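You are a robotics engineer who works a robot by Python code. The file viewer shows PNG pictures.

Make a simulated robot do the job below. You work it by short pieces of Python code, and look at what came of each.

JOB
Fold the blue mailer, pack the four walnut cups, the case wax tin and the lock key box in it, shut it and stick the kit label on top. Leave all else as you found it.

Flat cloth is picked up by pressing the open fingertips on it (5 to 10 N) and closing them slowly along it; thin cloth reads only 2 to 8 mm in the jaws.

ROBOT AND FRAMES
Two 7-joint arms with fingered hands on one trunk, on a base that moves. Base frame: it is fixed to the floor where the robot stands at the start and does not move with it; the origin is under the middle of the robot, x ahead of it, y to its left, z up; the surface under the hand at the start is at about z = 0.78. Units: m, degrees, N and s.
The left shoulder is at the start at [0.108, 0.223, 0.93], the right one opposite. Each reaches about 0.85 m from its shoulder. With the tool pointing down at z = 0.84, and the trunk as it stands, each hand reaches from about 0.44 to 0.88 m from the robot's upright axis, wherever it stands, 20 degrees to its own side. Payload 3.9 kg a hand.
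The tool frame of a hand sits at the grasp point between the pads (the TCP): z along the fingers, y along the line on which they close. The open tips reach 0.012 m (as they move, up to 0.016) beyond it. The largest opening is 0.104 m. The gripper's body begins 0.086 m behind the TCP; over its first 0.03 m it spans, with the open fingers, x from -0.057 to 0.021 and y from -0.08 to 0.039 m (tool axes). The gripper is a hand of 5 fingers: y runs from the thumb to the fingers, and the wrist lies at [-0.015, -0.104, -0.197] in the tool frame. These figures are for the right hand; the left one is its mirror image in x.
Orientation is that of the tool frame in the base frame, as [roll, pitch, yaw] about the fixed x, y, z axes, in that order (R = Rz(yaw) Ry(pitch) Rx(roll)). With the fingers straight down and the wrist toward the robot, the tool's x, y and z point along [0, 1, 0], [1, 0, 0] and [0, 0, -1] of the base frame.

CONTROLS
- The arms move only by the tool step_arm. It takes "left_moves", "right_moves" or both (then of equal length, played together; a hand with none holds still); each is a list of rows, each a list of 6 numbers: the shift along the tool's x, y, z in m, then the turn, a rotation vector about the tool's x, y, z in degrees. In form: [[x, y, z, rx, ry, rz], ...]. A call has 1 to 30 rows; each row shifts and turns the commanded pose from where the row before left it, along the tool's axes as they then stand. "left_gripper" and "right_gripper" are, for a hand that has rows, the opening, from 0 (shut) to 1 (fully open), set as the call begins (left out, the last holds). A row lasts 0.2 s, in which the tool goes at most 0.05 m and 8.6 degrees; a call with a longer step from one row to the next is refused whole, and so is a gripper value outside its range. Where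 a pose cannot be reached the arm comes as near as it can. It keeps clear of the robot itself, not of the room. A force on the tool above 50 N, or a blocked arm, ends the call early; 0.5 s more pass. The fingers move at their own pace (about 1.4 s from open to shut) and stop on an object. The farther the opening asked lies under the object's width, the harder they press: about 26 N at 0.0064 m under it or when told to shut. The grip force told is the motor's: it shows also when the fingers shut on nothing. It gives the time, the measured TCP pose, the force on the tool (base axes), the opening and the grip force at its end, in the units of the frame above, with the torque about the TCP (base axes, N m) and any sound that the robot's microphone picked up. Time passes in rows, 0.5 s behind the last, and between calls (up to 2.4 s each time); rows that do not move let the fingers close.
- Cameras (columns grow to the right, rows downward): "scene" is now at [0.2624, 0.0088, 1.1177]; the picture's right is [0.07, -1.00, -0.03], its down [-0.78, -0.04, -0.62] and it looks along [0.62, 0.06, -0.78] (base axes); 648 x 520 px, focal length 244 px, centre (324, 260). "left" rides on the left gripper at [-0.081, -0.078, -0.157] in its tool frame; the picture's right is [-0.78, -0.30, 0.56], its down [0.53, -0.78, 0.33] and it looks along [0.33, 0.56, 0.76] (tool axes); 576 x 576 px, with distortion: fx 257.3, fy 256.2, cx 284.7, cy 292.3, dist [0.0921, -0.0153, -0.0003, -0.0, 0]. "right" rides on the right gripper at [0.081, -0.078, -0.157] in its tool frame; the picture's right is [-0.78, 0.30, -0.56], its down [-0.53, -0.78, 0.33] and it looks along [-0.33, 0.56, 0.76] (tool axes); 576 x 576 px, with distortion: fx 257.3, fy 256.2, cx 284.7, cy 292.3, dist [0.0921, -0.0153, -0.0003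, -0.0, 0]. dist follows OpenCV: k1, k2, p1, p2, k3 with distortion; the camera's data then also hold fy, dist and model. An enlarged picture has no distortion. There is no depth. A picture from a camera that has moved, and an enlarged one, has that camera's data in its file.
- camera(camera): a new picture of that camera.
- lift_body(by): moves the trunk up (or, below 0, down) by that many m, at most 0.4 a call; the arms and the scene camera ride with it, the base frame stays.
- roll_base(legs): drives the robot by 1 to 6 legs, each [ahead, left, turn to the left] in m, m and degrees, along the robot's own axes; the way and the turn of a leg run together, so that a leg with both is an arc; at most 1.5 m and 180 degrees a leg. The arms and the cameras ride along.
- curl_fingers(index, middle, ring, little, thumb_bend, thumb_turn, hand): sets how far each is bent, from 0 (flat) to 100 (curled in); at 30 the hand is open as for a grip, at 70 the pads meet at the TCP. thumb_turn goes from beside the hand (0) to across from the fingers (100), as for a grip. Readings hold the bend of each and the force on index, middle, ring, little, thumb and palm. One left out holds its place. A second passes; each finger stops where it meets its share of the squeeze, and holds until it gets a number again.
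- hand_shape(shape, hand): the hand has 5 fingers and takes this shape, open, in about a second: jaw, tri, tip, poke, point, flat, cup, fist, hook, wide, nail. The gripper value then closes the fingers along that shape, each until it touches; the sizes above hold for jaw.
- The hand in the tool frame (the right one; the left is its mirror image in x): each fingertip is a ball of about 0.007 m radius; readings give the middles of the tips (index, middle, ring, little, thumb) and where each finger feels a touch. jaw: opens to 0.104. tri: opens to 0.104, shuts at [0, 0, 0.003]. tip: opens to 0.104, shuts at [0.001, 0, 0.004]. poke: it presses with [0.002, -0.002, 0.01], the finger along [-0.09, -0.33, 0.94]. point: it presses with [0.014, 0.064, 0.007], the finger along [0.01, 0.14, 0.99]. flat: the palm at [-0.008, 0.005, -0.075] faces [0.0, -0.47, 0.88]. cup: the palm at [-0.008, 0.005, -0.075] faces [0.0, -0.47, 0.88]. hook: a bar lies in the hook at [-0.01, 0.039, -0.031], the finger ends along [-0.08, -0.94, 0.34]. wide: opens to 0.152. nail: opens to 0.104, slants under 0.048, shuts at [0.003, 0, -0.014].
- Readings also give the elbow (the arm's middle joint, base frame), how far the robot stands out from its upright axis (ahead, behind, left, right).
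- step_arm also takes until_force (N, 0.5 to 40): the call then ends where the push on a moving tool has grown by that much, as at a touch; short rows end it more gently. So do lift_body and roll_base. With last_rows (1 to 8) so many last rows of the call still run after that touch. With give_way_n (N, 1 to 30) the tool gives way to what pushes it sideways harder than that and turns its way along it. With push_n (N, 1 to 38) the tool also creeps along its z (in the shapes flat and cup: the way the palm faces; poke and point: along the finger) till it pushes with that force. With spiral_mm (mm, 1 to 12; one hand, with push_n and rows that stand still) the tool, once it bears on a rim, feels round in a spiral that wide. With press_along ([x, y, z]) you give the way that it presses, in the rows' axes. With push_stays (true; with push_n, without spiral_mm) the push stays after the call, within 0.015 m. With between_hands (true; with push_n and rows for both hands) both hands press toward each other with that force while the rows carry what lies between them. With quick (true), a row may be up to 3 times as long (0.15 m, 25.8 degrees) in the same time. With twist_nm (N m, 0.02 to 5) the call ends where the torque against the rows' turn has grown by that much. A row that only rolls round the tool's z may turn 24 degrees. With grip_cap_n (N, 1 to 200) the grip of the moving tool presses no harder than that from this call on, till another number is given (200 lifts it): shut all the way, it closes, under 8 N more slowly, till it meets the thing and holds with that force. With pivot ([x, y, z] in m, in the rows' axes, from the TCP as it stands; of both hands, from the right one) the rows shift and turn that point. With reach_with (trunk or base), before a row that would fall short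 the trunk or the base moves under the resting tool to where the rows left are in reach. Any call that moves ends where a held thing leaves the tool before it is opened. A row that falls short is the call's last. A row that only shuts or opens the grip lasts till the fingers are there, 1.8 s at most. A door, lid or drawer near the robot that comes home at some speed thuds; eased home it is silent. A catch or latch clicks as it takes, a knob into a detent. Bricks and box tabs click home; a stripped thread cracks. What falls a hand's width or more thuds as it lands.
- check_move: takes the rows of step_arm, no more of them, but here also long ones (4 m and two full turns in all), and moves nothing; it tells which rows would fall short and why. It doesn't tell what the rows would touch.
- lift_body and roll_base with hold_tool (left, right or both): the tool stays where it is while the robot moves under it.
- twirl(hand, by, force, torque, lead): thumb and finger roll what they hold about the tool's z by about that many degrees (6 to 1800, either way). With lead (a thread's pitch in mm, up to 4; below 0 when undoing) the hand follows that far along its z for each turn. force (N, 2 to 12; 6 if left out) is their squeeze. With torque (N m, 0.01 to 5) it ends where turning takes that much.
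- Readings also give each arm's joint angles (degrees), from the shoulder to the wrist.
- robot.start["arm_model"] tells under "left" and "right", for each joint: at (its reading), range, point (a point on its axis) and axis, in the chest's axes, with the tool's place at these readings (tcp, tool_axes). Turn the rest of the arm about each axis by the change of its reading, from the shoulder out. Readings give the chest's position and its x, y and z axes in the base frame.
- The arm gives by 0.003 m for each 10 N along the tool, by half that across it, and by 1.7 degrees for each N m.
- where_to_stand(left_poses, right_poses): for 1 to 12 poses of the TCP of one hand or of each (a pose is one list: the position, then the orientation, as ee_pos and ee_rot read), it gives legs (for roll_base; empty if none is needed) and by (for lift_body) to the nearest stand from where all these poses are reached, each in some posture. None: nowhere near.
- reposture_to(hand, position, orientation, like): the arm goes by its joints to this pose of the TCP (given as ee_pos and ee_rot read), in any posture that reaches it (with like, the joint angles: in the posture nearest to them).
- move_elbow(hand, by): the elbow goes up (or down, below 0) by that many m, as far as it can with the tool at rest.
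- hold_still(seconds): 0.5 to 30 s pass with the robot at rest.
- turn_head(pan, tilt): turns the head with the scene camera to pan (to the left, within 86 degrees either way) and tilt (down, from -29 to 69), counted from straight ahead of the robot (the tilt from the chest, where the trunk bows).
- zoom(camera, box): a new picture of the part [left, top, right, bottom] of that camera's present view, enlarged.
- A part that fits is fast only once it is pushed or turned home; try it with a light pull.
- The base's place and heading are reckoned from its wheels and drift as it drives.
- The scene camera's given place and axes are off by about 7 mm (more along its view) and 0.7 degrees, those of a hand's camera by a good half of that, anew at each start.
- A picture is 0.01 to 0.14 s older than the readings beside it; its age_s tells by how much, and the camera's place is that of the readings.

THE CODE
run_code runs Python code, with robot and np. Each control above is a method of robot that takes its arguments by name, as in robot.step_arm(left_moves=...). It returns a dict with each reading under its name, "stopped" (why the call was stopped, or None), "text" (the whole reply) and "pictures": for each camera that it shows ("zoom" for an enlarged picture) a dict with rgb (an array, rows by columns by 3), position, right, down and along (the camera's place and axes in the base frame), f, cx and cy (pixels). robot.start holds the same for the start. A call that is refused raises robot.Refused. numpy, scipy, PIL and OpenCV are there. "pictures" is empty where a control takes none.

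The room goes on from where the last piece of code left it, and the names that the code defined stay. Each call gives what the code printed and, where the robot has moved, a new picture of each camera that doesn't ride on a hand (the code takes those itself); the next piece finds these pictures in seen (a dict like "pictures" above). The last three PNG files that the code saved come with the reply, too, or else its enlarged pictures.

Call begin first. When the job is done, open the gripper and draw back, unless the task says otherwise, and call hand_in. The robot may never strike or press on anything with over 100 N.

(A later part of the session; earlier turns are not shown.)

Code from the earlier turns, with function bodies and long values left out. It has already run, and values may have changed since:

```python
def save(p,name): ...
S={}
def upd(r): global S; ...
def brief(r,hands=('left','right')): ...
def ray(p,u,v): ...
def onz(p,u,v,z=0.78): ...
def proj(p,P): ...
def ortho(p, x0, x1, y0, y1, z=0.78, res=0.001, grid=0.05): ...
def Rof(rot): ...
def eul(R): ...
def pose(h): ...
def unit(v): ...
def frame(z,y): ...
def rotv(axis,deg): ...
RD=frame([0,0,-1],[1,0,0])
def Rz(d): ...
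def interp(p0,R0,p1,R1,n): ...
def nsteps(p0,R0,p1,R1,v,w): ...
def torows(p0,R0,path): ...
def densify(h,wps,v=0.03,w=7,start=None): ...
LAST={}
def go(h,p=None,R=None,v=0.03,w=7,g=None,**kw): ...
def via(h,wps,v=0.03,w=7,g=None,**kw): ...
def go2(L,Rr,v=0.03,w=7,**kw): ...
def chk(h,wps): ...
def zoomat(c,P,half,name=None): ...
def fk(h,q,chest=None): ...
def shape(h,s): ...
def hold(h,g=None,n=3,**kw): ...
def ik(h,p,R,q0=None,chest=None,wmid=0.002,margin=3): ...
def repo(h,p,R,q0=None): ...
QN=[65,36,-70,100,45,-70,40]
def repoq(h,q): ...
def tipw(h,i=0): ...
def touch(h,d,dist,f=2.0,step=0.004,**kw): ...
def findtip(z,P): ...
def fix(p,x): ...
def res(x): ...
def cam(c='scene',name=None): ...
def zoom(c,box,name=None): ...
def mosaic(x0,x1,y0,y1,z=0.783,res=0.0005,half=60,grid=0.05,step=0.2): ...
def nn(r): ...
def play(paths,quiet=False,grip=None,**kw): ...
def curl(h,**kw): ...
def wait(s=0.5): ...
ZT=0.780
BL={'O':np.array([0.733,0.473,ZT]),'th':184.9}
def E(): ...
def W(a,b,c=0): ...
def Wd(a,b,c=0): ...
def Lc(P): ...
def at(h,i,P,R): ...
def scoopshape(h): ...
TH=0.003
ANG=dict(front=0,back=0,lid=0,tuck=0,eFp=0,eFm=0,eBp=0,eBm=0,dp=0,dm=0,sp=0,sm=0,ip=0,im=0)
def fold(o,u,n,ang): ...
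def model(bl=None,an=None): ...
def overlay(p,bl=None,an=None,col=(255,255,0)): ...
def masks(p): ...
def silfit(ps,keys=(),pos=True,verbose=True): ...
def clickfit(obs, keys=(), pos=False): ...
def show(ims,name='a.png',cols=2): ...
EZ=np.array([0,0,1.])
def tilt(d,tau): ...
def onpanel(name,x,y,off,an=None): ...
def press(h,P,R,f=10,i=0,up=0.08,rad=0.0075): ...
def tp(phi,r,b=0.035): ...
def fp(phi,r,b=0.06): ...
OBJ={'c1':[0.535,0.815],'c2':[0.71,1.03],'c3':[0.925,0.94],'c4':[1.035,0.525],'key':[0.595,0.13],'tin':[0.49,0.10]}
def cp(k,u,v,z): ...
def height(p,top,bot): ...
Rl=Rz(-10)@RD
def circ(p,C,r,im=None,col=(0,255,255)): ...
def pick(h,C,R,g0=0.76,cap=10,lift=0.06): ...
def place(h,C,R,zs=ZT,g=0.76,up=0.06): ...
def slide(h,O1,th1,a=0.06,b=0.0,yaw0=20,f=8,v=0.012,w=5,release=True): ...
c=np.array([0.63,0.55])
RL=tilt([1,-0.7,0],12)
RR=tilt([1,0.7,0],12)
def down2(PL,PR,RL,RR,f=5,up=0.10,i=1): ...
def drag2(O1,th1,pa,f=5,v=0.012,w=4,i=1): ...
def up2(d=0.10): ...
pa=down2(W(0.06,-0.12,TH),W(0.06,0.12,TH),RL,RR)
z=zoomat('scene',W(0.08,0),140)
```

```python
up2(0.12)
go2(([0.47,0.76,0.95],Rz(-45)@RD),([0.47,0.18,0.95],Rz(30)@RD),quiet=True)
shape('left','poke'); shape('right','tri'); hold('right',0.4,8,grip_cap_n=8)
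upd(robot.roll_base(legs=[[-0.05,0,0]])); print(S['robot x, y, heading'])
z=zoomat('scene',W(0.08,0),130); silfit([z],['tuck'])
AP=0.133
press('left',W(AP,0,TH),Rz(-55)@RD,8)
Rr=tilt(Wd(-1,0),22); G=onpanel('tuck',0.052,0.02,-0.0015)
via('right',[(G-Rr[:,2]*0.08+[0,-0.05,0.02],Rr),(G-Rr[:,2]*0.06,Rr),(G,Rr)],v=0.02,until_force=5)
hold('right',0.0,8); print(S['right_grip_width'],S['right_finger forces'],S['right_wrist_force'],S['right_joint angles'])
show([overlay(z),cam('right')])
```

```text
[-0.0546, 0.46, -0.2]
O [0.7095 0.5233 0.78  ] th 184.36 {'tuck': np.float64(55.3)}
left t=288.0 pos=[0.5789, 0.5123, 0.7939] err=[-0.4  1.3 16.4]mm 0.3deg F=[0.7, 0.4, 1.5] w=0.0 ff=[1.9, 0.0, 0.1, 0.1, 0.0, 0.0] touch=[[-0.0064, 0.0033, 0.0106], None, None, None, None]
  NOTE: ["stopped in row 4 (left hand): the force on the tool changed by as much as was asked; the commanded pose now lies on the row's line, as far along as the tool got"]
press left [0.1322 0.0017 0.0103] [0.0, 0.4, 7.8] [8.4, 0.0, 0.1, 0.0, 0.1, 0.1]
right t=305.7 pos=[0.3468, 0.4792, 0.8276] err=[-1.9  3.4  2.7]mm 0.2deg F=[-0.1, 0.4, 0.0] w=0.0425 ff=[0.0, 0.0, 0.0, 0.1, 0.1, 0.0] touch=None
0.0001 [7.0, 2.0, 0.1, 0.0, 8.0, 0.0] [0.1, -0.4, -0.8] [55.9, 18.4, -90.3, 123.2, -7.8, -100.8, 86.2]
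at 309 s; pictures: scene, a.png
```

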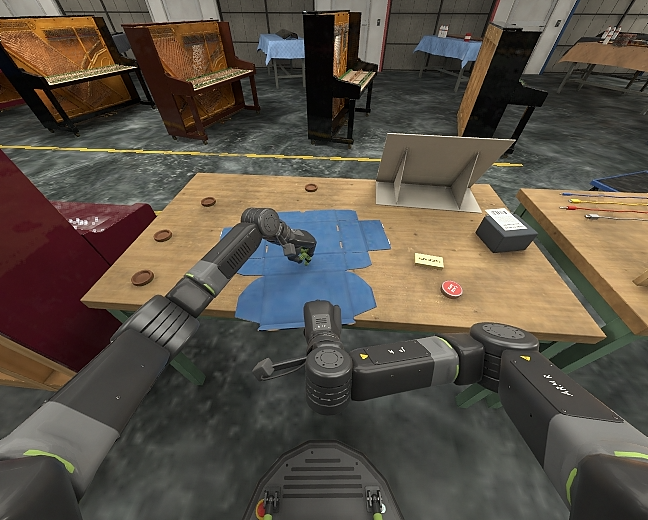

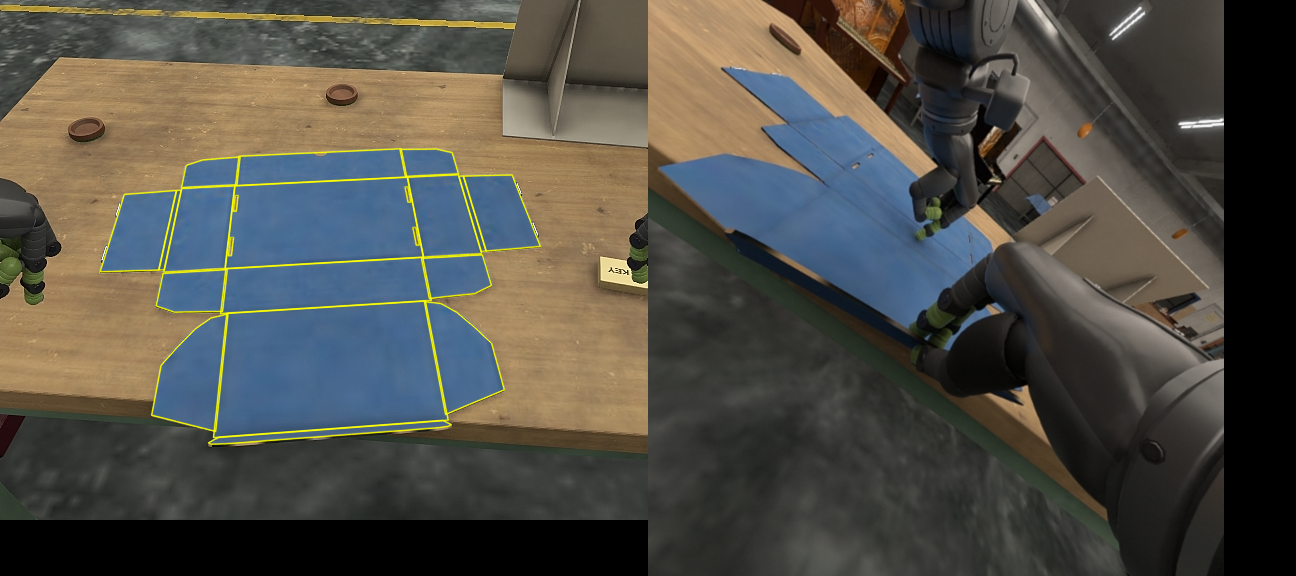

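```python
def swing(h,Pv,dth,w=3.0,dz=0.0,yawf=1.0,**kw):
    p0,R0=pose(h); n=int(np.ceil(abs(dth)/w)); Pv=np.array([Pv[0],Pv[1],ZT])
    r=play({h:[(Pv+Rz(dth*k/n)@(p0-Pv)+[0,0,dz*min(1,k/2)],Rz(yawf*dth*k/n)@R0) for k in range(1,n+1)]},**kw)
    p1,_=pose(h); a=np.degrees(np.arctan2(*(p1-Pv)[1::-1])-np.arctan2(*(p0-Pv)[1::-1])); a=(a+180)%360-180
    BL['O']=Pv+Rz(a)@(BL['O']-Pv); BL['th']+=a
PV=tipw('left')
swing('right',PV,40,dz=0.002,until_force=8)
print(S['left_wrist_force'],S['right_joint angles'])
za=zoomat('scene',PV,150)
swing('right',PV,41,until_force=8)
print(S['left_wrist_force'],S['right_joint angles'])
z=zoomat('scene',PV,150); print(BL); silfit([z]); show([za,overlay(z)])
```

```text
right t=316.0 pos=[0.4215, 0.3366, 0.8279] err=[ 0.6 -1.1 -0.7]mm 0.4deg F=[-2.6, 0.5, 2.9] w=0.0001 ff=[9.3, 0.6, 0.0, 0.0, 9.0, 0.0] touch=[[0.0097, 0.0011, 0.0063], [-0.0075, -0.0013, 0.0051], None, None, [-0.0013, -0.0042, 0.0029]]
[0.7, -1.4, 6.8] [78.3, 58.2, -102.2, 114.9, 22.6, -18.7, 55.4]
right t=323.2 pos=[0.5697, 0.2755, 0.8299] err=[-3.1  0.2  2. ]mm 1.4deg F=[-1.0, -0.4, 0.6] w=0.0001 ff=[10.2, 0.9, 0.0, 0.0, 10.3, 0.0] touch=[[0.0098, -0.0015, 0.0048], [-0.0075, -0.0038, 0.004], None, None, [-0.0012, -0.0059, 0.0024]]
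  NOTE: ['right hand out of reach, approached as far as the arm can: row 14 (row 14: the arm is stretched; short by 0.005 m and 1.0 degrees)']
[1.6, 0.0, 6.6] [86.7, 20.6, -131.8, 23.1, 11.9, 76.6, 71.7]
{'O': array([0.58565011, 0.63925828, 0.78      ]), 'th': np.float64(264.8988203728171)}
O [0.6488 0.6286 0.78  ] th 254.03 {}
at 323 s; pictures: scene, a.png
```

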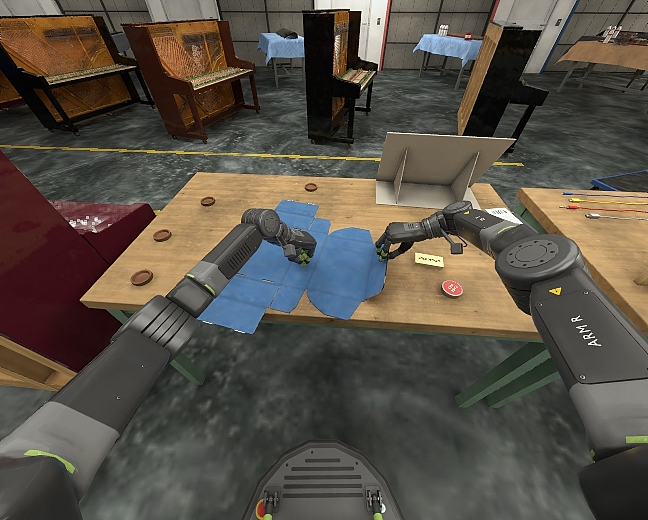

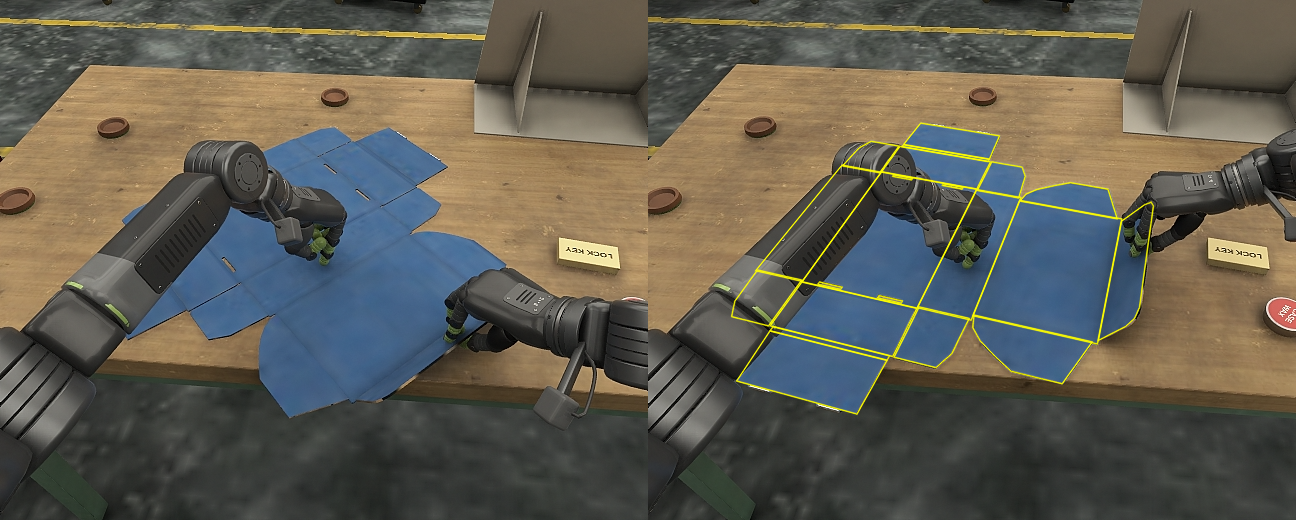

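```python
hold('right',0.4,6)
p,R=pose('right'); go('right',p-R[:,2]*0.06,quiet=True); go('right',[0.45,0.25,0.95],Rz(45)@RD,quiet=True)
go('left',pose('left')[0]+[0,0,0.12],quiet=True); go('left',[0.38,0.80,0.96],Rz(-30)@RD,quiet=True)
print(S['right_joint angles'],S['left_joint angles'])
def scoopshape(h):
    shape(h,'nail'); hold(h,0.45,8,grip_cap_n=200)
    for k in range(3): curl(h,index=0,middle=0,ring=0,little=0)
    print(S[h+'_fingertips'],S[h+'_bend'])
scoopshape('left'); shape('right','poke')
upd(robot.roll_base(legs=[[-0.02,0.12,0]])); print(S['robot x, y, heading'])
go2(([0.33,0.95,1.0],None),([0.42,0.28,0.98],None),quiet=True)
z=zoomat('scene',W(0.05,0),140); silfit([z],['tuck']); show([overlay(z)])
```

```text
[135.9, 45.2, -146.8, 104.3, -55.8, 25.7, 165.7] [32.5, 72.5, -12.8, 115.0, 82.8, -74.0, -0.2]
[[-0.0121, 0.0965, -0.0246], [0.0109, 0.086, -0.008], [0.0311, 0.0777, -0.0131], [0.0485, 0.062, -0.0276], [-0.0017, -0.0311, -0.015]] [1.0, 14.0, 17.0, 24.0, 39.0, 100.0]
[-0.0748, 0.5804, -0.4]
O [0.649  0.6282 0.78  ] th 253.8 {'tuck': np.float64(52.8)}
at 348 s; pictures: scene, a.png
```

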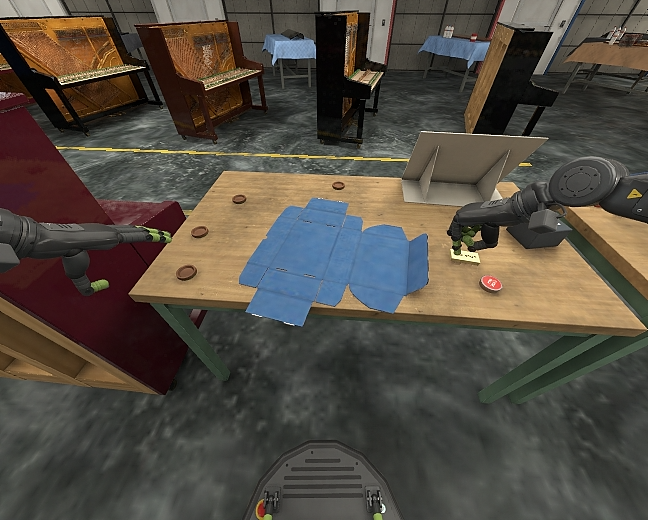

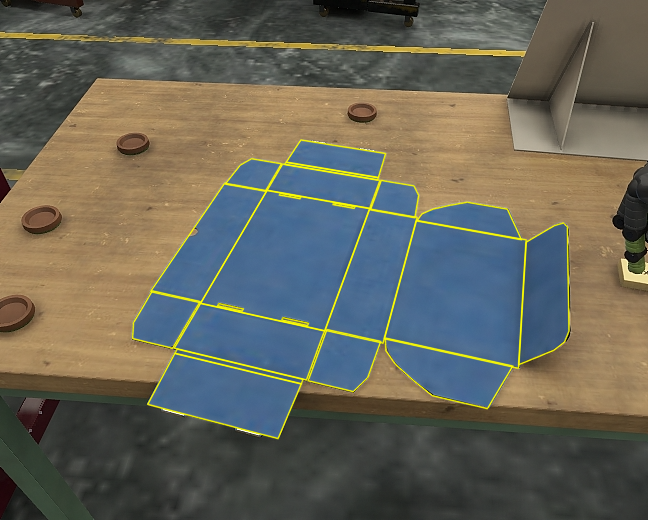

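```python
def scoopshape(h):
    shape(h,'flat'); 
    shape(h,'nail'); hold(h,0.45,8,grip_cap_n=200); straighten(h)
def straighten(h):
    for k in range(6):
        if max(S[h+'_bend'][:4])<=1: break
        curl(h,index=0,middle=0,ring=0,little=0)
    print(S[h+'_fingertips'],S[h+'_bend'])
straighten('left')
print(S['right_joint angles'])
repo('right',[0.45,0.40,0.98],Rz(50)@RD,QN)
Rh=Rz(62)@RD
press('right',W(0.04,-0.160,TH),Rh,16)
Rl=tilt(Rz(8)@Wd(0,1),24)
def roll(h,s,a,rho,r,R,off=-0.011,so=0):
    sn='p' if s>0 else 'm'
    return at(h,4,onpanel('i'+sn,r,a,off,{'i'+sn:rho,'s'+sn:so}),R)
via('left',[(roll('left',-1,-0.035,-8,0.115,Rl)+[0,0.03,0.12],Rl),(roll('left',-1,-0.035,-8,0.11,Rl),Rl),(roll('left',-1,-0.035,-8,0.068,Rl),Rl)],until_force=5)
show([zoomat('scene',W(0,-0.2),80),cam('right')])
```

```text
[[-0.0121, 0.0965, -0.0246], [0.011, 0.106, -0.0199], [0.0324, 0.0979, -0.0238], [0.0542, 0.0762, -0.037], [-0.0017, -0.0311, -0.015]] [1.0, 0.0, 0.0, 0.0, 39.0, 100.0]
[134.4, 63.6, -135.0, 99.7, -59.8, 45.2, 155.4]
ik [ 86.  51. -70.  98.  90. -67.  -5.] 0.0 0.0
right [0.4492, 0.401, 0.9793] [-179.9, 0.0, 140.0] [84.4, 51.2, -68.9, 98.3, 88.7, -67.3, -4.8] None
right t=356.6 pos=[0.4869, 0.6324, 0.7951] err=[-1.   1.8 17.9]mm 0.0deg F=[0.4, 0.1, 1.3] w=0.0 ff=[2.0, 0.1, 0.0, 0.1, 0.0, 0.0] touch=[[0.005, 0.0048, 0.0106], None, None, None, None]
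  NOTE: ["stopped in row 5 (right hand): the force on the tool changed by as much as was asked; the commanded pose now lies on the row's line, as far along as the tool got"]
press right [ 0.0405 -0.159   0.0106] [0.5, -0.3, 17.3] [16.8, 0.1, 0.1, 0.0, 0.0, 0.1]
left t=374.9 pos=[0.4219, 0.7373, 0.7587] err=[ 0.3 -0.2 -2.4]mm 0.2deg F=[0.1, 0.3, -0.5] w=0.1132 ff=[0.1, 0.1, 0.1, 0.0, 0.1, 0.1] touch=None
at 375 s; pictures: scene, a.png
```

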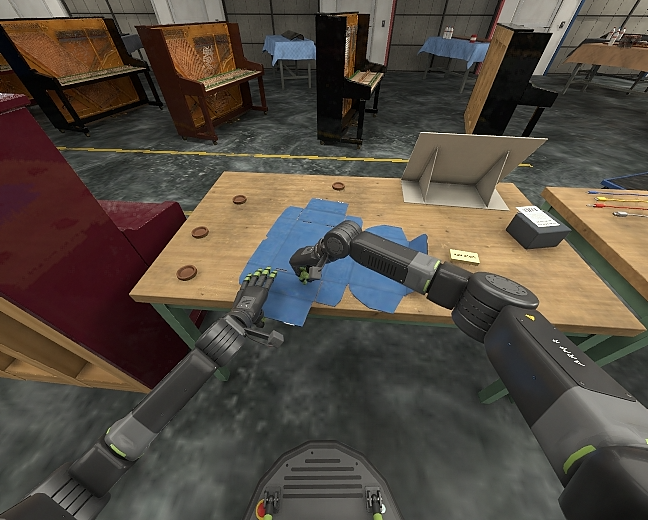

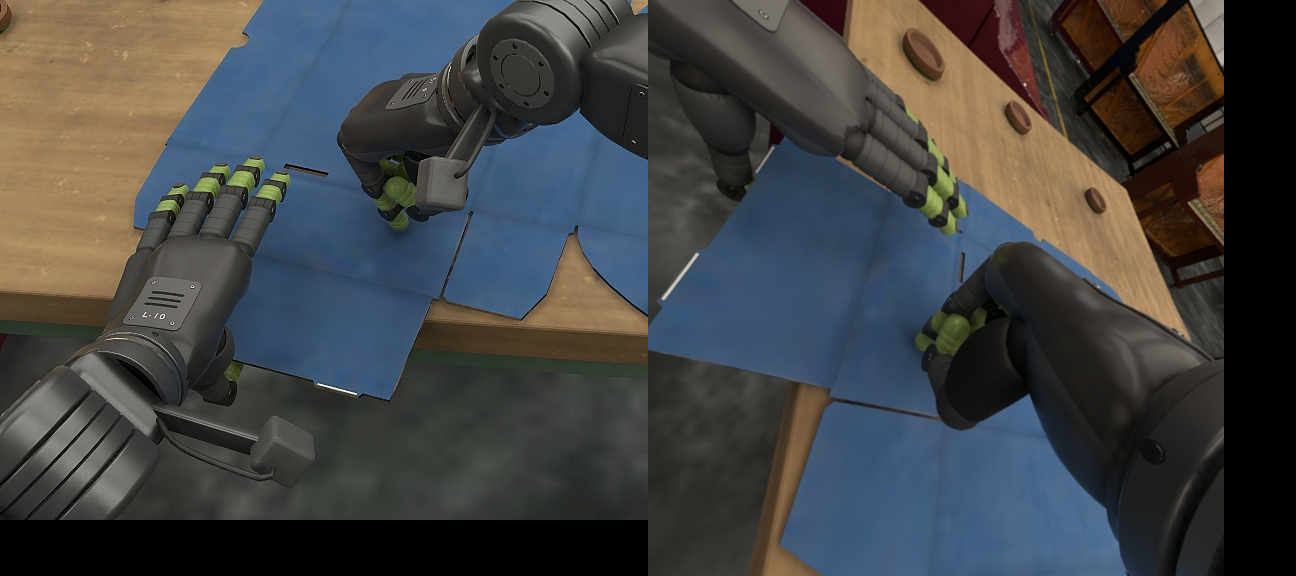

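```python
ims=[]
for phis in ((-4,0,10,20,30),(40,50,60,70),(80,90,100,110)):
    via('left',[(roll('left',-1,-0.035,f,0.068-0.006*max(f,0)/90,Rl),Rl) for f in phis],v=0.006,until_force=8)
    print(S['right_wrist_force'],S['right_finger forces'])
    ims.append(cam('right'))
ims.append(zoomat('scene',W(0,-0.2),80))
show(ims)
```

```text
left t=377.7 pos=[0.4271, 0.7343, 0.8084] err=[ 2.3 -2.3  1.2]mm 0.2deg F=[-0.1, 0.3, -1.6] w=0.1134 ff=[0.0, 0.1, 0.0, 0.0, 1.8, 0.0] touch=[None, None, None, None, [-0.0012, -0.0262, -0.0179]]
[-2.8, -3.1, 17.1] [16.9, 0.0, 0.0, 0.0, 0.1, 0.1]
left t=380.0 pos=[0.4551, 0.7282, 0.8429] err=[-0.8  1.7 -0.3]mm 0.5deg F=[-1.2, -0.1, -2.0] w=0.1137 ff=[0.0, 0.1, 0.0, 0.0, 1.9, 0.0] touch=[None, None, None, None, [-0.0024, -0.0248, -0.0147]]
[-3.2, -2.6, 17.1] [17.0, 0.0, 0.0, 0.0, 0.0, 0.0]
left t=382.2 pos=[0.4977, 0.713, 0.85] err=[-0.  -1.8  0.7]mm 0.2deg F=[-1.5, -0.2, -0.7] w=0.1134 ff=[0.1, 0.0, 0.1, 0.1, 1.7, 0.1] touch=[None, None, None, None, [-0.0046, -0.0277, -0.0072]]
[-2.4, -2.9, 16.7] [16.7, 0.0, 0.0, 0.0, 0.0, 0.1]
at 382 s; pictures: scene, a.png
```

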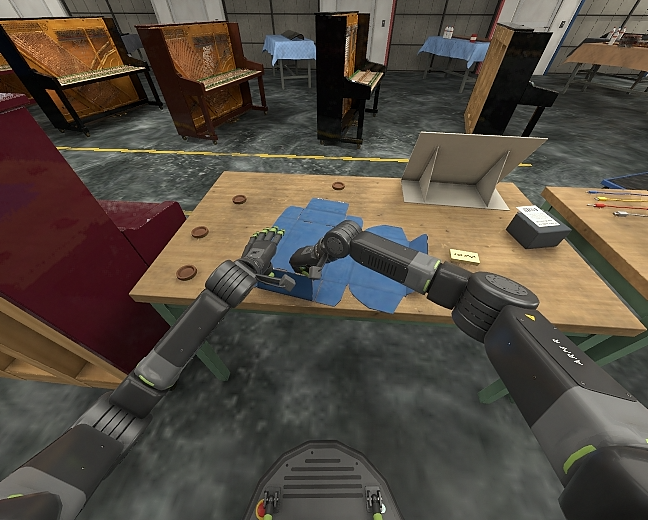

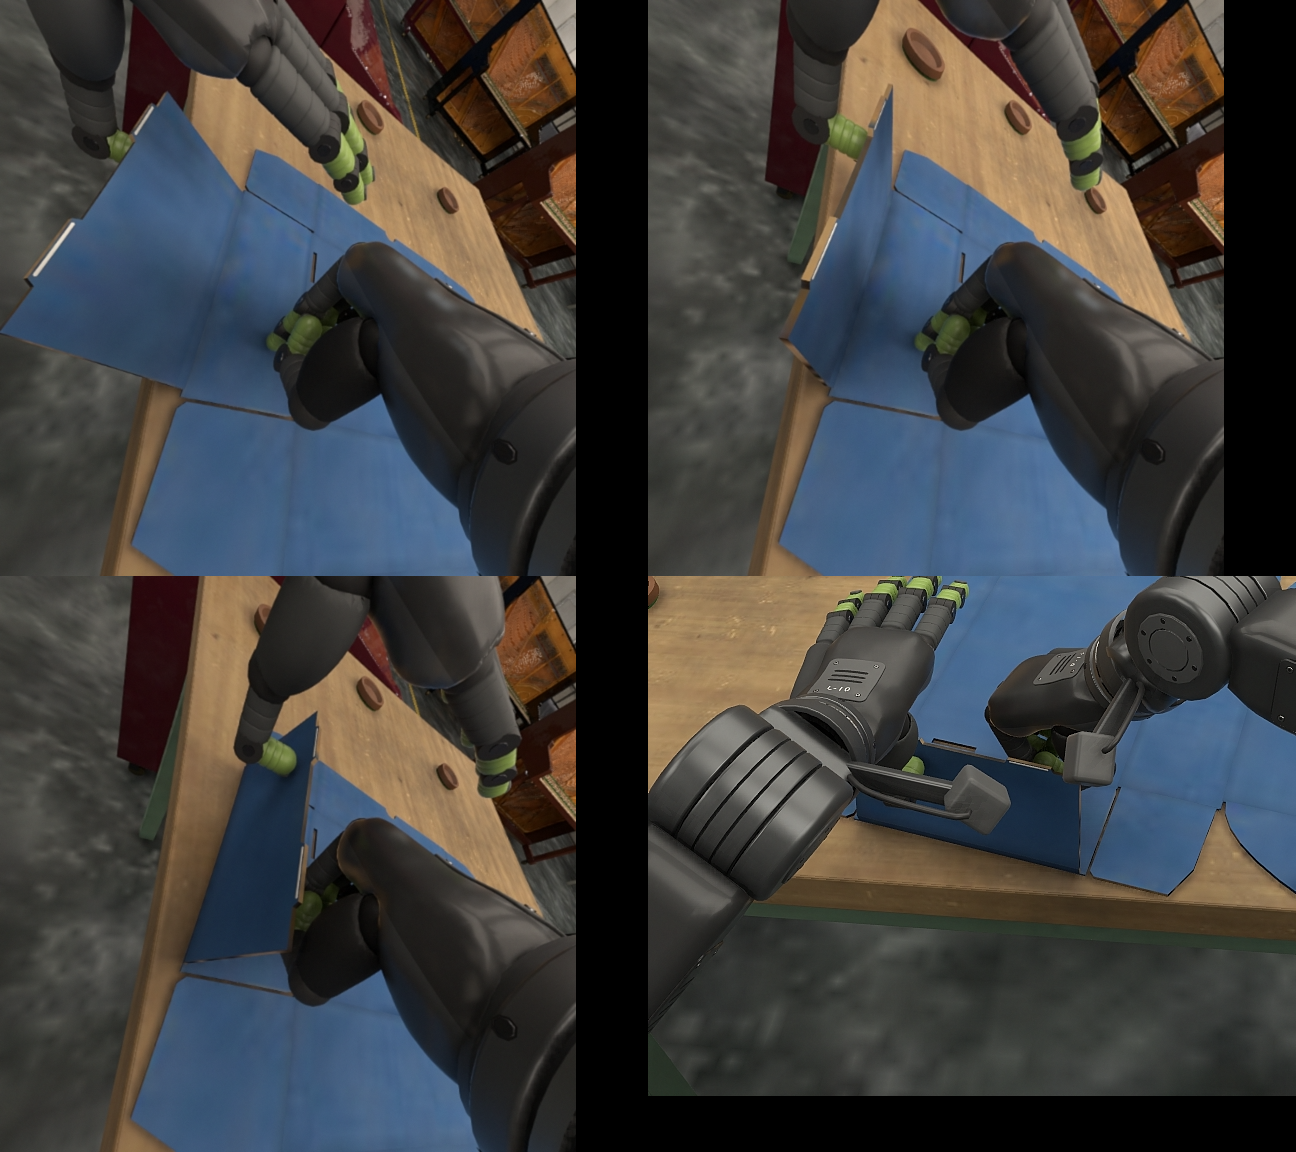

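```python
p,R=pose('left'); go('left',p+Wd(0,-0.075,0.0),v=0.01,quiet=True); go('left',p+Wd(-0.1,-0.11,0.10),quiet=True)
rc=cam('right'); z=zoomat('scene',W(0,-0.2),80)
ANG['im']=60; a=dict(ANG); a['im']=110
show([overlay(ims[2],an=a),overlay(rc),overlay(z),z])
```

```text
at 386 s; pictures: scene, a.png
```

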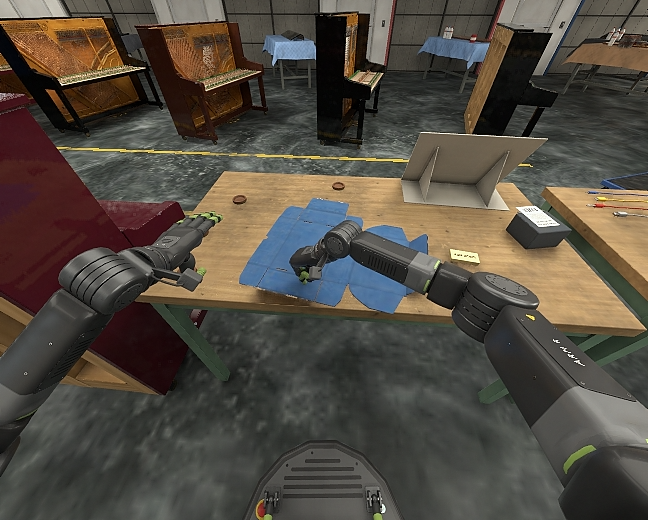

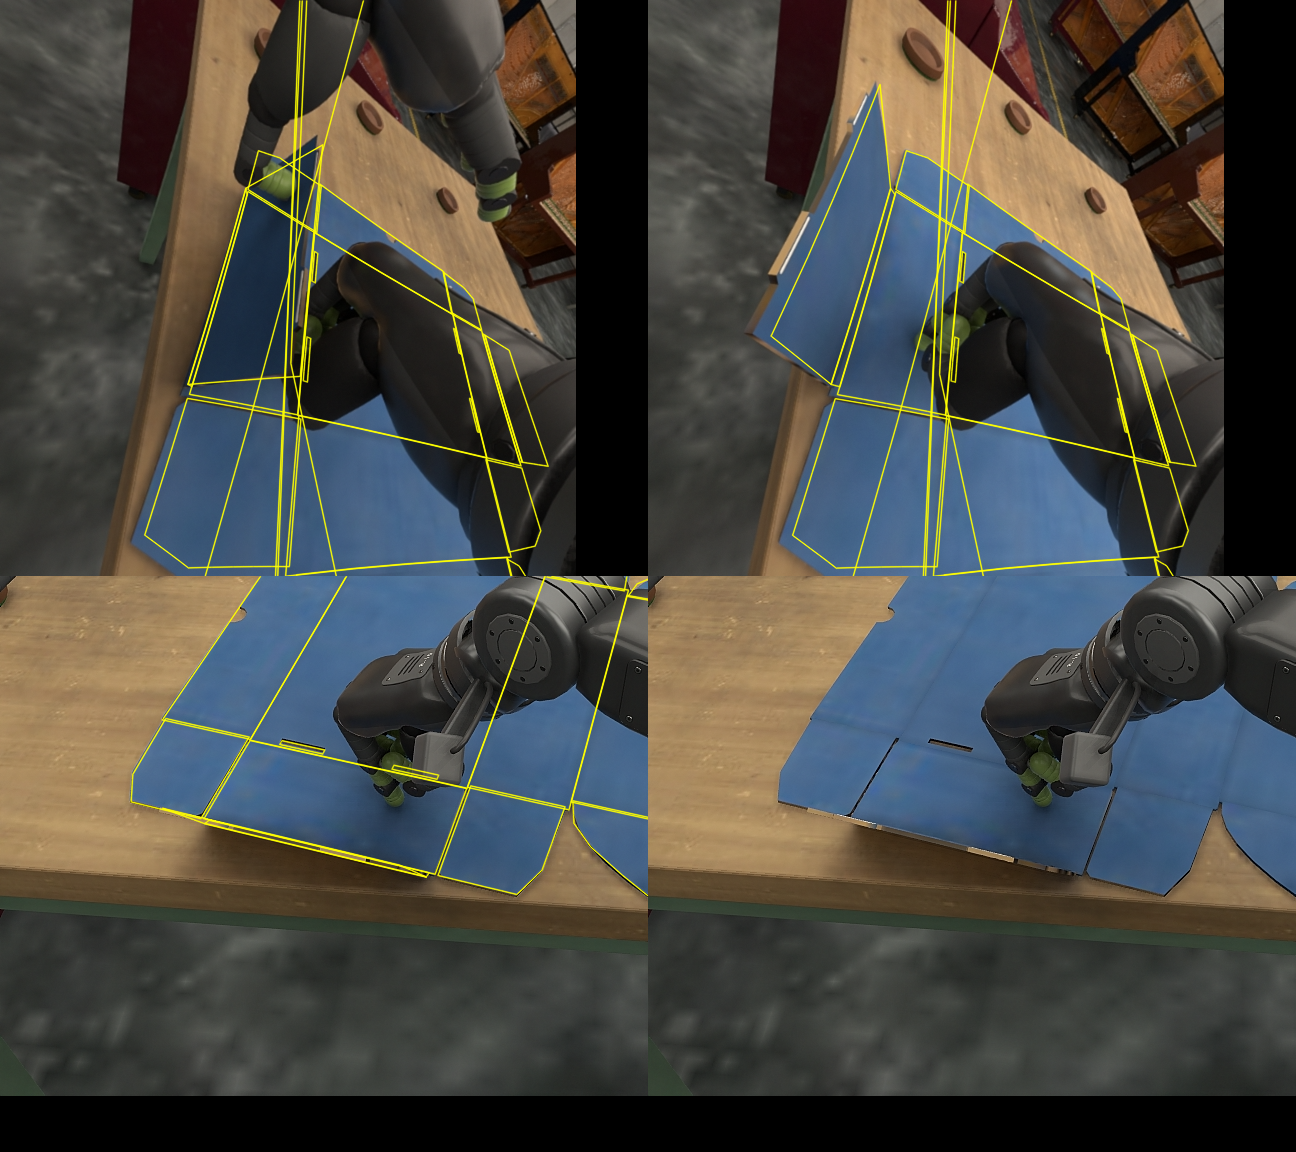

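```python
ANG['im']=58
go('right',pose('right')[0]+[0,0,0.13],quiet=True)
go2(([0.30,0.98,1.0],tilt([1,0,0],10)),([0.40,0.45,0.96],Rz(20)@RD),quiet=True)
shape('right','jaw'); hold('right',0.4,8,grip_cap_n=15)
def ikpath(h,path,q0=None):
    q=q0
    for p,R in path:
        q,e,ea,pts=ik(h,np.array(p),R,q); print(np.round(p,3),np.round(q),round(e*1000,1),round(ea,1),'elbow',np.round(pts[3],2))
Rr=tilt(Wd(0,1),18); G=onpanel('im',0.055,0.02,-0.0015); PV=np.array([0.589,0.498,ZT])
ikpath('right',[(PV+Rz(a)@(G-PV),Rz(a)@Rr) for a in (0,25,50,75,102)])
```

```text
[0.407 0.678 0.832] [  75.   -5.  -97.   88.   19. -104.  108.] 0.0 0.0 elbow [0.26 0.41 1.02]
[0.348 0.584 0.832] [ 34.  17. -62. 123. -11. -90.  56.] 0.0 0.0 elbow [0.12 0.28 0.86]
[0.334 0.474 0.832] [ 31.  52. -52. 132.  23. -53.  38.] 0.0 0.0 elbow [0.06 0.11 0.95]
[0.368 0.368 0.832] [ 21.  55. -22. 109.  89. -52. -39.] 0.0 0.0 elbow [0.03 0.09 0.95]
[0.451 0.282 0.832] [ 56.  46. -44.  57. 114. -86. -87.] 0.0 0.0 elbow [0.15 0.13 1.  ]
at 394 s; pictures: scene
```

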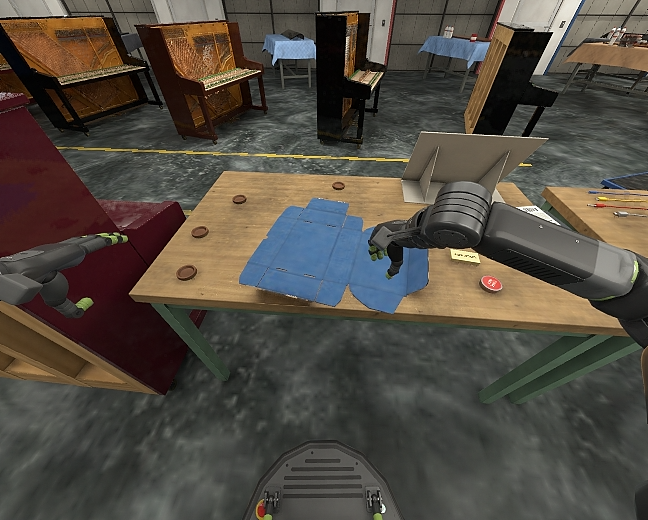

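```python
via('right',[(G-Rr[:,2]*0.08+[0,-0.03,0.02],Rr),(G-Rr[:,2]*0.06,Rr),(G,Rr)],v=0.02,until_force=5)
hold('right',0.0,8); print(S['right_grip_width'],S['right_finger forces'],S['right_wrist_force'],S['right_joint angles'])
def elbow(h,by):
    r=upd(robot.move_elbow(hand=h,by=by)); print('elbow',r[h+'_elbow'],r[h+'_joint angles'],r['stopped'])
ims=[]
for k in range(2):
    swing('right',PV,25,dz=0.002 if k==0 else 0,until_force=8); print(S['right_joint angles'],S['right_elbow'])
    z=zoomat('scene',PV,160); print(BL); silfit([z]); ims.append(overlay(z))
show(ims)
```

```text
right t=407.4 pos=[0.4073, 0.6788, 0.8315] err=[ 0.6  1.  -0.7]mm 0.2deg F=[0.3, 0.0, -0.4] w=0.0409 ff=[0.0, 0.1, 0.0, 0.0, 0.1, 0.0] touch=None
0.0 [6.7, 6.1, 5.3, 0.1, 15.4, 0.0] [1.5, -0.2, 1.7] [72.9, -4.9, -95.5, 88.9, 16.2, -105.4, 105.5]
right t=415.2 pos=[0.3476, 0.585, 0.833] err=[-1.2  0.4 -0.6]mm 0.6deg F=[1.1, 0.5, 3.0] w=0.0 ff=[9.3, 5.5, 0.7, 0.0, 13.7, 0.0] touch=[[0.0066, 0.0026, 0.0044], [-0.0113, 0.0011, 0.0064], [-0.0262, -0.0021, 0.0013], None, [0.0002, -0.0013, 0.0025]]
[72.5, 23.1, -100.2, 123.6, 7.6, -91.8, 95.7] [0.2396, 0.2476, 1.0183]
{'O': array([0.58829744, 0.64139465, 0.78      ]), 'th': np.float64(278.80263487919717)}
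O [0.5927 0.6068 0.78  ] th 270.36 {}
right t=420.1 pos=[0.3358, 0.4734, 0.8333] err=[ 2.4 -1.4  0.3]mm 0.2deg F=[0.1, 0.5, 1.6] w=0.0 ff=[12.0, 3.9, 0.4, 0.0, 14.8, 0.1] touch=[[0.0076, 0.0028, 0.0053], [-0.0101, 0.0003, 0.0052], [-0.0253, -0.0021, 0.0009], None, [0.0006, -0.0024, 0.0021]]
[80.2, 57.9, -108.8, 132.0, 5.3, -44.3, 78.5] [0.139, 0.0907, 1.0824]
{'O': array([0.54575682, 0.59792451, 0.78      ]), 'th': np.float64(295.72565710820584)}
O [0.5456 0.597  0.78  ] th 295.01 {}
at 420 s; pictures: scene, a.png
```

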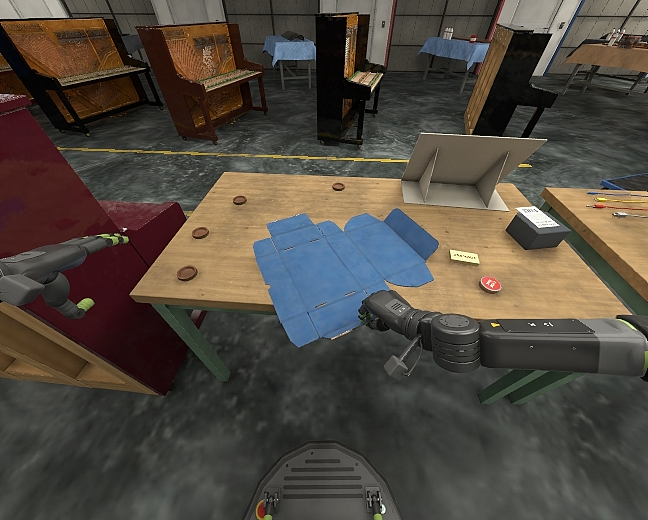

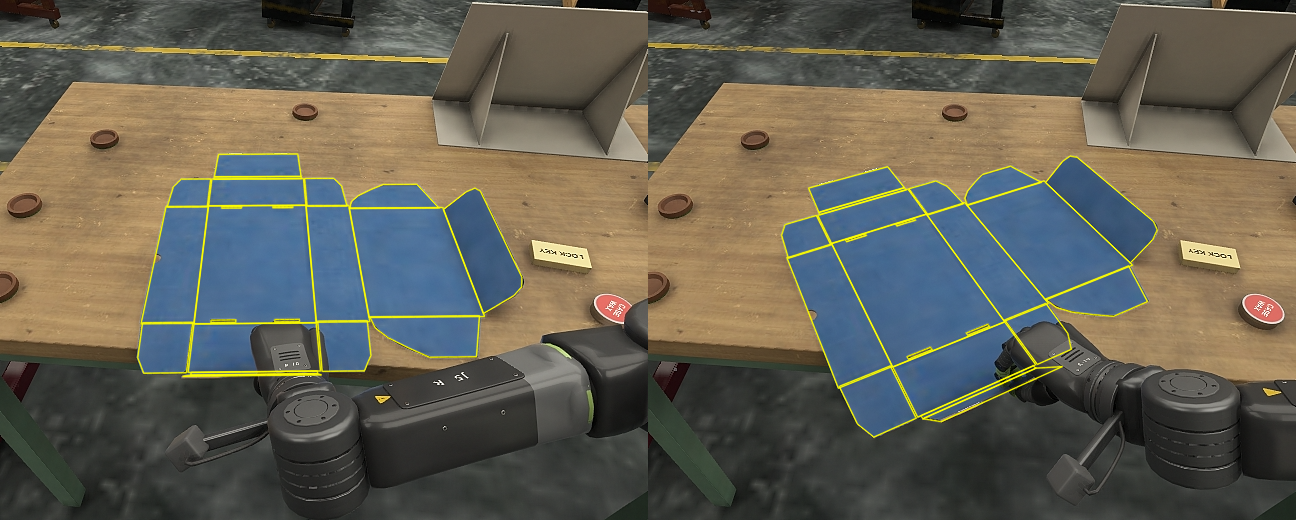

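```python
def carry(h,O1,th1,v=0.012,w=3,**kw):
    p0,R0=pose(h); O0=BL['O'].copy(); th0=BL['th']; O1=np.array([O1[0],O1[1],ZT]); d=th1-th0
    n=max(1,int(np.ceil(max(abs(d)/w,np.linalg.norm(O1-O0)/v))))
    play({h:[(O0+(O1-O0)*k/n+Rz(d*k/n)@(p0-O0),Rz(d*k/n)@R0) for k in range(1,n+1)]},**kw)
    BL['O']=O1; BL['th']=th1; print(S[h+'_joint angles'])
elbow('right',-0.12)
carry('right',[0.495,0.565],325,until_force=8)
z=zoomat('scene',PV,160); silfit([z]); ims=[overlay(z)]
elbow('right',-0.05)
carry('right',[0.447,0.535],356,until_force=8)
z=zoomat('scene',PV,160); silfit([z]); ims.append(overlay(z)); show(ims)
```

```text
elbow [0.072, 0.1022, 0.9661] [35.1, 54.5, -56.3, 132.3, 21.0, -50.9, 42.4] None
right t=427.5 pos=[0.3739, 0.3525, 0.8343] err=[-1.5 -0.5  0.6]mm 0.8deg F=[-0.3, 0.3, 2.2] w=0.0 ff=[11.4, 3.7, 0.4, 0.0, 14.2, 0.0] touch=[[0.0063, 0.0033, 0.0053], [-0.01, 0.0003, 0.0052], [-0.0257, -0.0036, 0.0001], None, [0.0005, -0.002, 0.0021]]
[51.7, 70.2, -64.9, 104.4, 118.8, -35.8, -58.2]
O [0.5092 0.5577 0.78  ] th 321.3 {}
elbow [0.0405, 0.0686, 1.0109] [33.8, 64.9, -41.3, 104.3, 108.0, -44.1, -52.7] None
right t=433.3 pos=[0.4524, 0.2912, 0.8318] err=[-0.   2.  -2.5]mm 0.5deg F=[-0.8, -0.6, 3.2] w=0.0 ff=[14.6, 1.6, 0.0, 0.0, 14.5, 0.0] touch=[[0.0059, 0.0043, 0.0049], [-0.0098, 0.0007, 0.0061], None, None, [-0.0005, -0.002, 0.002]]
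[62.8, 38.3, -45.4, 43.6, 112.2, -98.5, -98.4]
O [0.4752 0.5375 0.78  ] th 349.17 {}
at 433 s; pictures: scene, a.png
```

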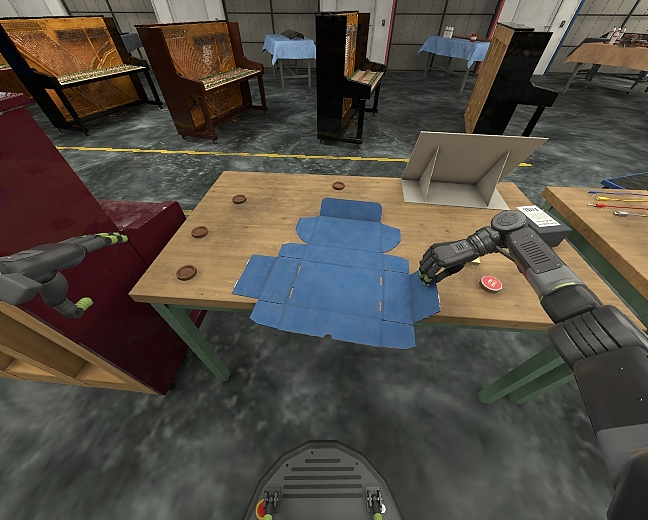

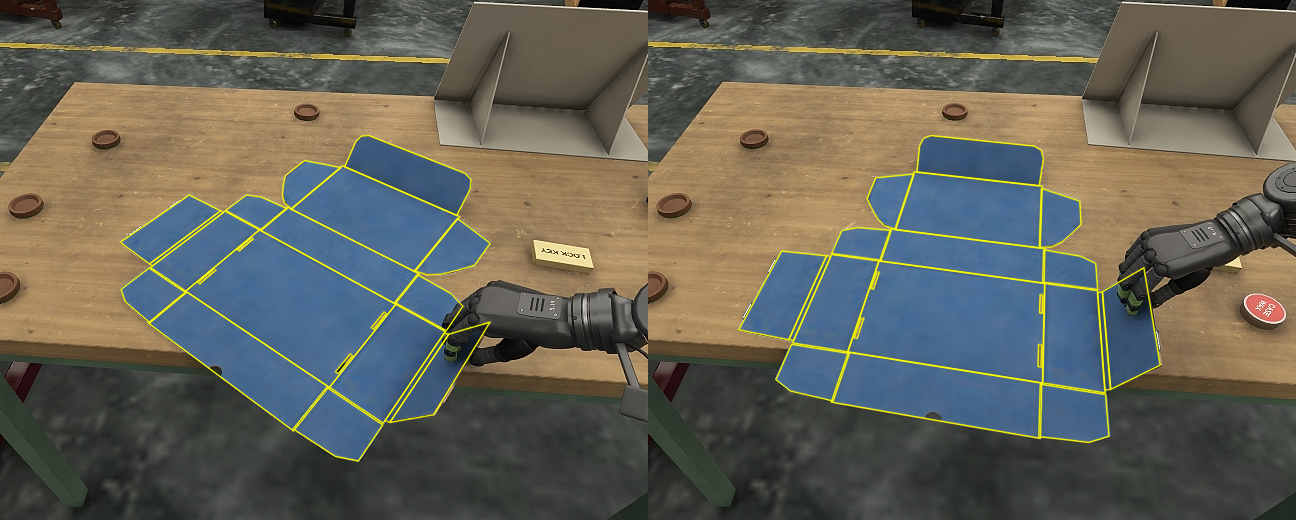

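```python
hold('right',0.3,6)
z=zoomat('scene',PV,160); silfit([z],['im'])
Rr=tilt(Rz(-12)@Wd(0,1),20); G=onpanel('im',0.055,0.02,-0.0015)
go('right',G,Rr,v=0.01,w=4)
hold('right',0.0,8,grip_cap_n=20); print(S['right_finger forces'])
z=zoomat('scene',PV,160); silfit([z])
carry('right',[0.445,0.535],370,until_force=8)
z=zoomat('scene',PV,160); silfit([z]); show([overlay(z)])
```

```text
O [0.4753 0.5375 0.78  ] th 349.16 {'im': np.float64(55.8)}
right t=438.3 pos=[0.4486, 0.2899, 0.8324] err=[0.4 0.1 1.5]mm 0.4deg F=[0.3, 0.3, -0.6] w=0.0316 ff=[0.0, 0.0, 0.1, 0.1, 0.1, 0.0] touch=None
[8.3, 5.6, 3.3, 2.4, 17.2, 0.0]
O [0.4881 0.5346 0.78  ] th 346.41 {}
right t=443.8 pos=[0.5076, 0.2934, 0.8323] err=[-0.2 -1.4  0.4]mm 0.4deg F=[0.1, 0.0, 3.3] w=0.0024 ff=[13.5, 3.5, 0.3, 0.0, 15.8, 0.1] touch=[[0.0066, 0.0007, 0.0043], [-0.0115, -0.0006, 0.0036], None, None, [0.001, -0.0029, 0.0011]]
[74.9, 25.8, -47.0, 12.1, 107.3, -98.6, -108.3]
O [0.5089 0.5417 0.78  ] th 354.51 {}
at 444 s; pictures: scene, a.png
```

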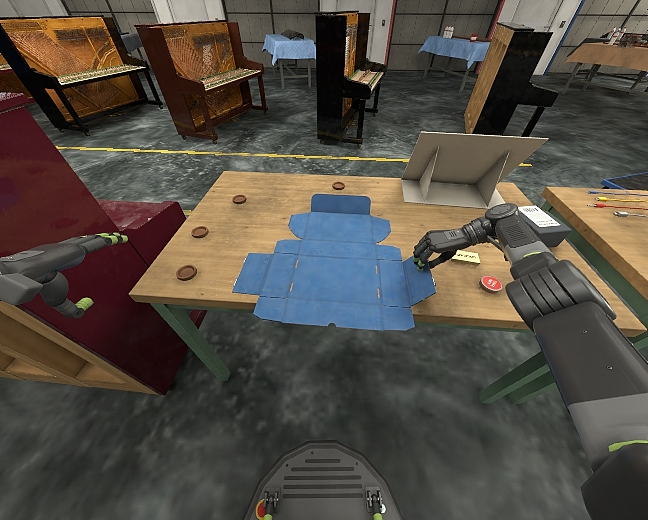

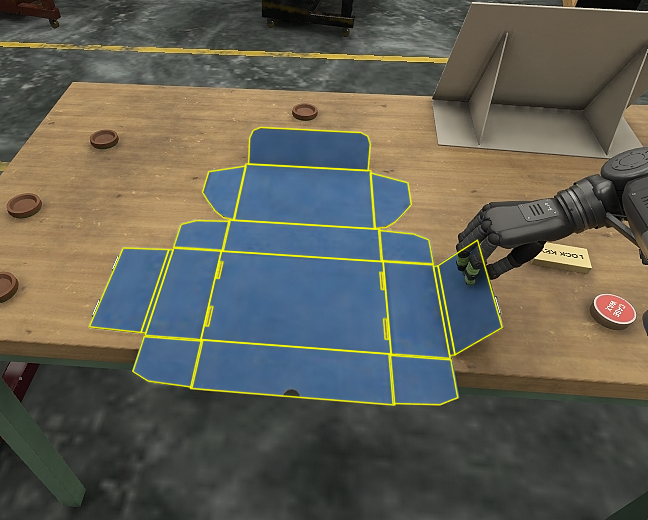

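```python
go('right',pose('right')[0]+[0,0,0.008],v=0.004)
shape('left','poke'); wait(1.5)
Rl=Rz(-35)@RD; P=W(0.083+0.016,0.26,0)
via('left',[(at('left',0,P+[0,0,0.10],Rl),Rl),(at('left',0,P+[0,0,0.014],Rl),Rl)],quiet=True)
touch('left',[0,0,-1],0.012,2.0,0.002,quiet=True); go('left',pose('left')[0]+[0,0,0.0005],quiet=True); print(Lc(tipw('left')))
go2((pose('left')[0]+Wd(-0.045,0),None),(pose('right')[0]+Wd(-0.025,0),None),v=0.006,until_force=6)
z=zoomat('scene',PV,160); silfit([z]); ims=[overlay(z)]
go2((pose('left')[0]+Wd(-0.055,0),None),(pose('right')[0]+Wd(-0.012,0),None),v=0.006,until_force=6)
z=zoomat('scene',PV,160); silfit([z]); ims.append(overlay(z)); show(ims)
```

```text
right t=445.2 pos=[0.508, 0.2941, 0.8394] err=[ 0.4  0.7 -0.9]mm 0.2deg F=[-0.2, 0.9, -0.4] w=0.0022 ff=[11.3, 2.6, 0.9, 0.0, 14.7, 0.0] touch=[[0.0067, 0.0018, 0.0044], [-0.0116, 0.0003, 0.0021], [-0.0271, -0.0024, -0.0005], None, [0.001, -0.0033, 0.0006]]
left t=454.4 pos=[0.6325, 0.7949, 0.7907] err=[-2.  -0.3  4. ]mm 0.1deg F=[-0.2, -1.1, 1.6] w=0.0003 ff=[1.9, 0.0, 0.0, 0.0, 0.1, 0.0] touch=[[-0.0051, 0.0032, 0.0112], None, None, None, None]
  NOTE: ["stopped in row 6 (left hand): the force on the tool changed by as much as was asked; the commanded pose now lies on the row's line, as far along as the tool got"]
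[0.09733709 0.26130008 0.00781962]
left t=458.1 pos=[0.5867, 0.8011, 0.79] err=[-0.6  1.8 -0.6]mm 0.0deg F=[0.2, -0.5, 2.5] w=0.0003 ff=[2.0, 0.0, 0.1, 0.0, 0.1, 0.0] touch=[[-0.003, -0.002, 0.0082], None, None, None, None]
right t=458.1 pos=[0.4821, 0.2952, 0.8383] err=[-1.7  0.8  0.3]mm 0.0deg F=[-0.7, 0.4, 0.8] w=0.0016 ff=[10.1, 1.2, 4.1, 0.1, 15.2, 0.0] touch=[[0.0056, -0.0001, 0.0047], [-0.01, -0.001, 0.0042], [-0.0268, -0.0026, -0.0017], None, [-0.0007, -0.0026, 0.0009]]
O [0.481  0.5365 0.78  ] th 355.36 {}
left t=460.8 pos=[0.534, 0.8052, 0.7913] err=[ 2.1 -0.4  1.3]mm 0.1deg F=[1.7, 0.6, 3.1] w=0.0003 ff=[4.1, 0.1, 0.0, 0.0, 0.0, 0.1] touch=[[-0.0029, 0.0029, 0.0098], None, None, None, None]
right t=460.8 pos=[0.4706, 0.2973, 0.8399] err=[0.5 1.1 1.6]mm 0.2deg F=[0.1, -0.9, 1.0] w=0.0013 ff=[8.9, 1.9, 3.1, 0.1, 14.4, 0.0] touch=[[0.0049, 0.0002, 0.0031], [-0.0114, 0.0003, 0.0041], [-0.0273, -0.0012, -0.0021], None, [-0.0006, -0.002, 0.0019]]
O [0.4513 0.535  0.78  ] th 359.66 {}
at 461 s; pictures: scene, a.png
```

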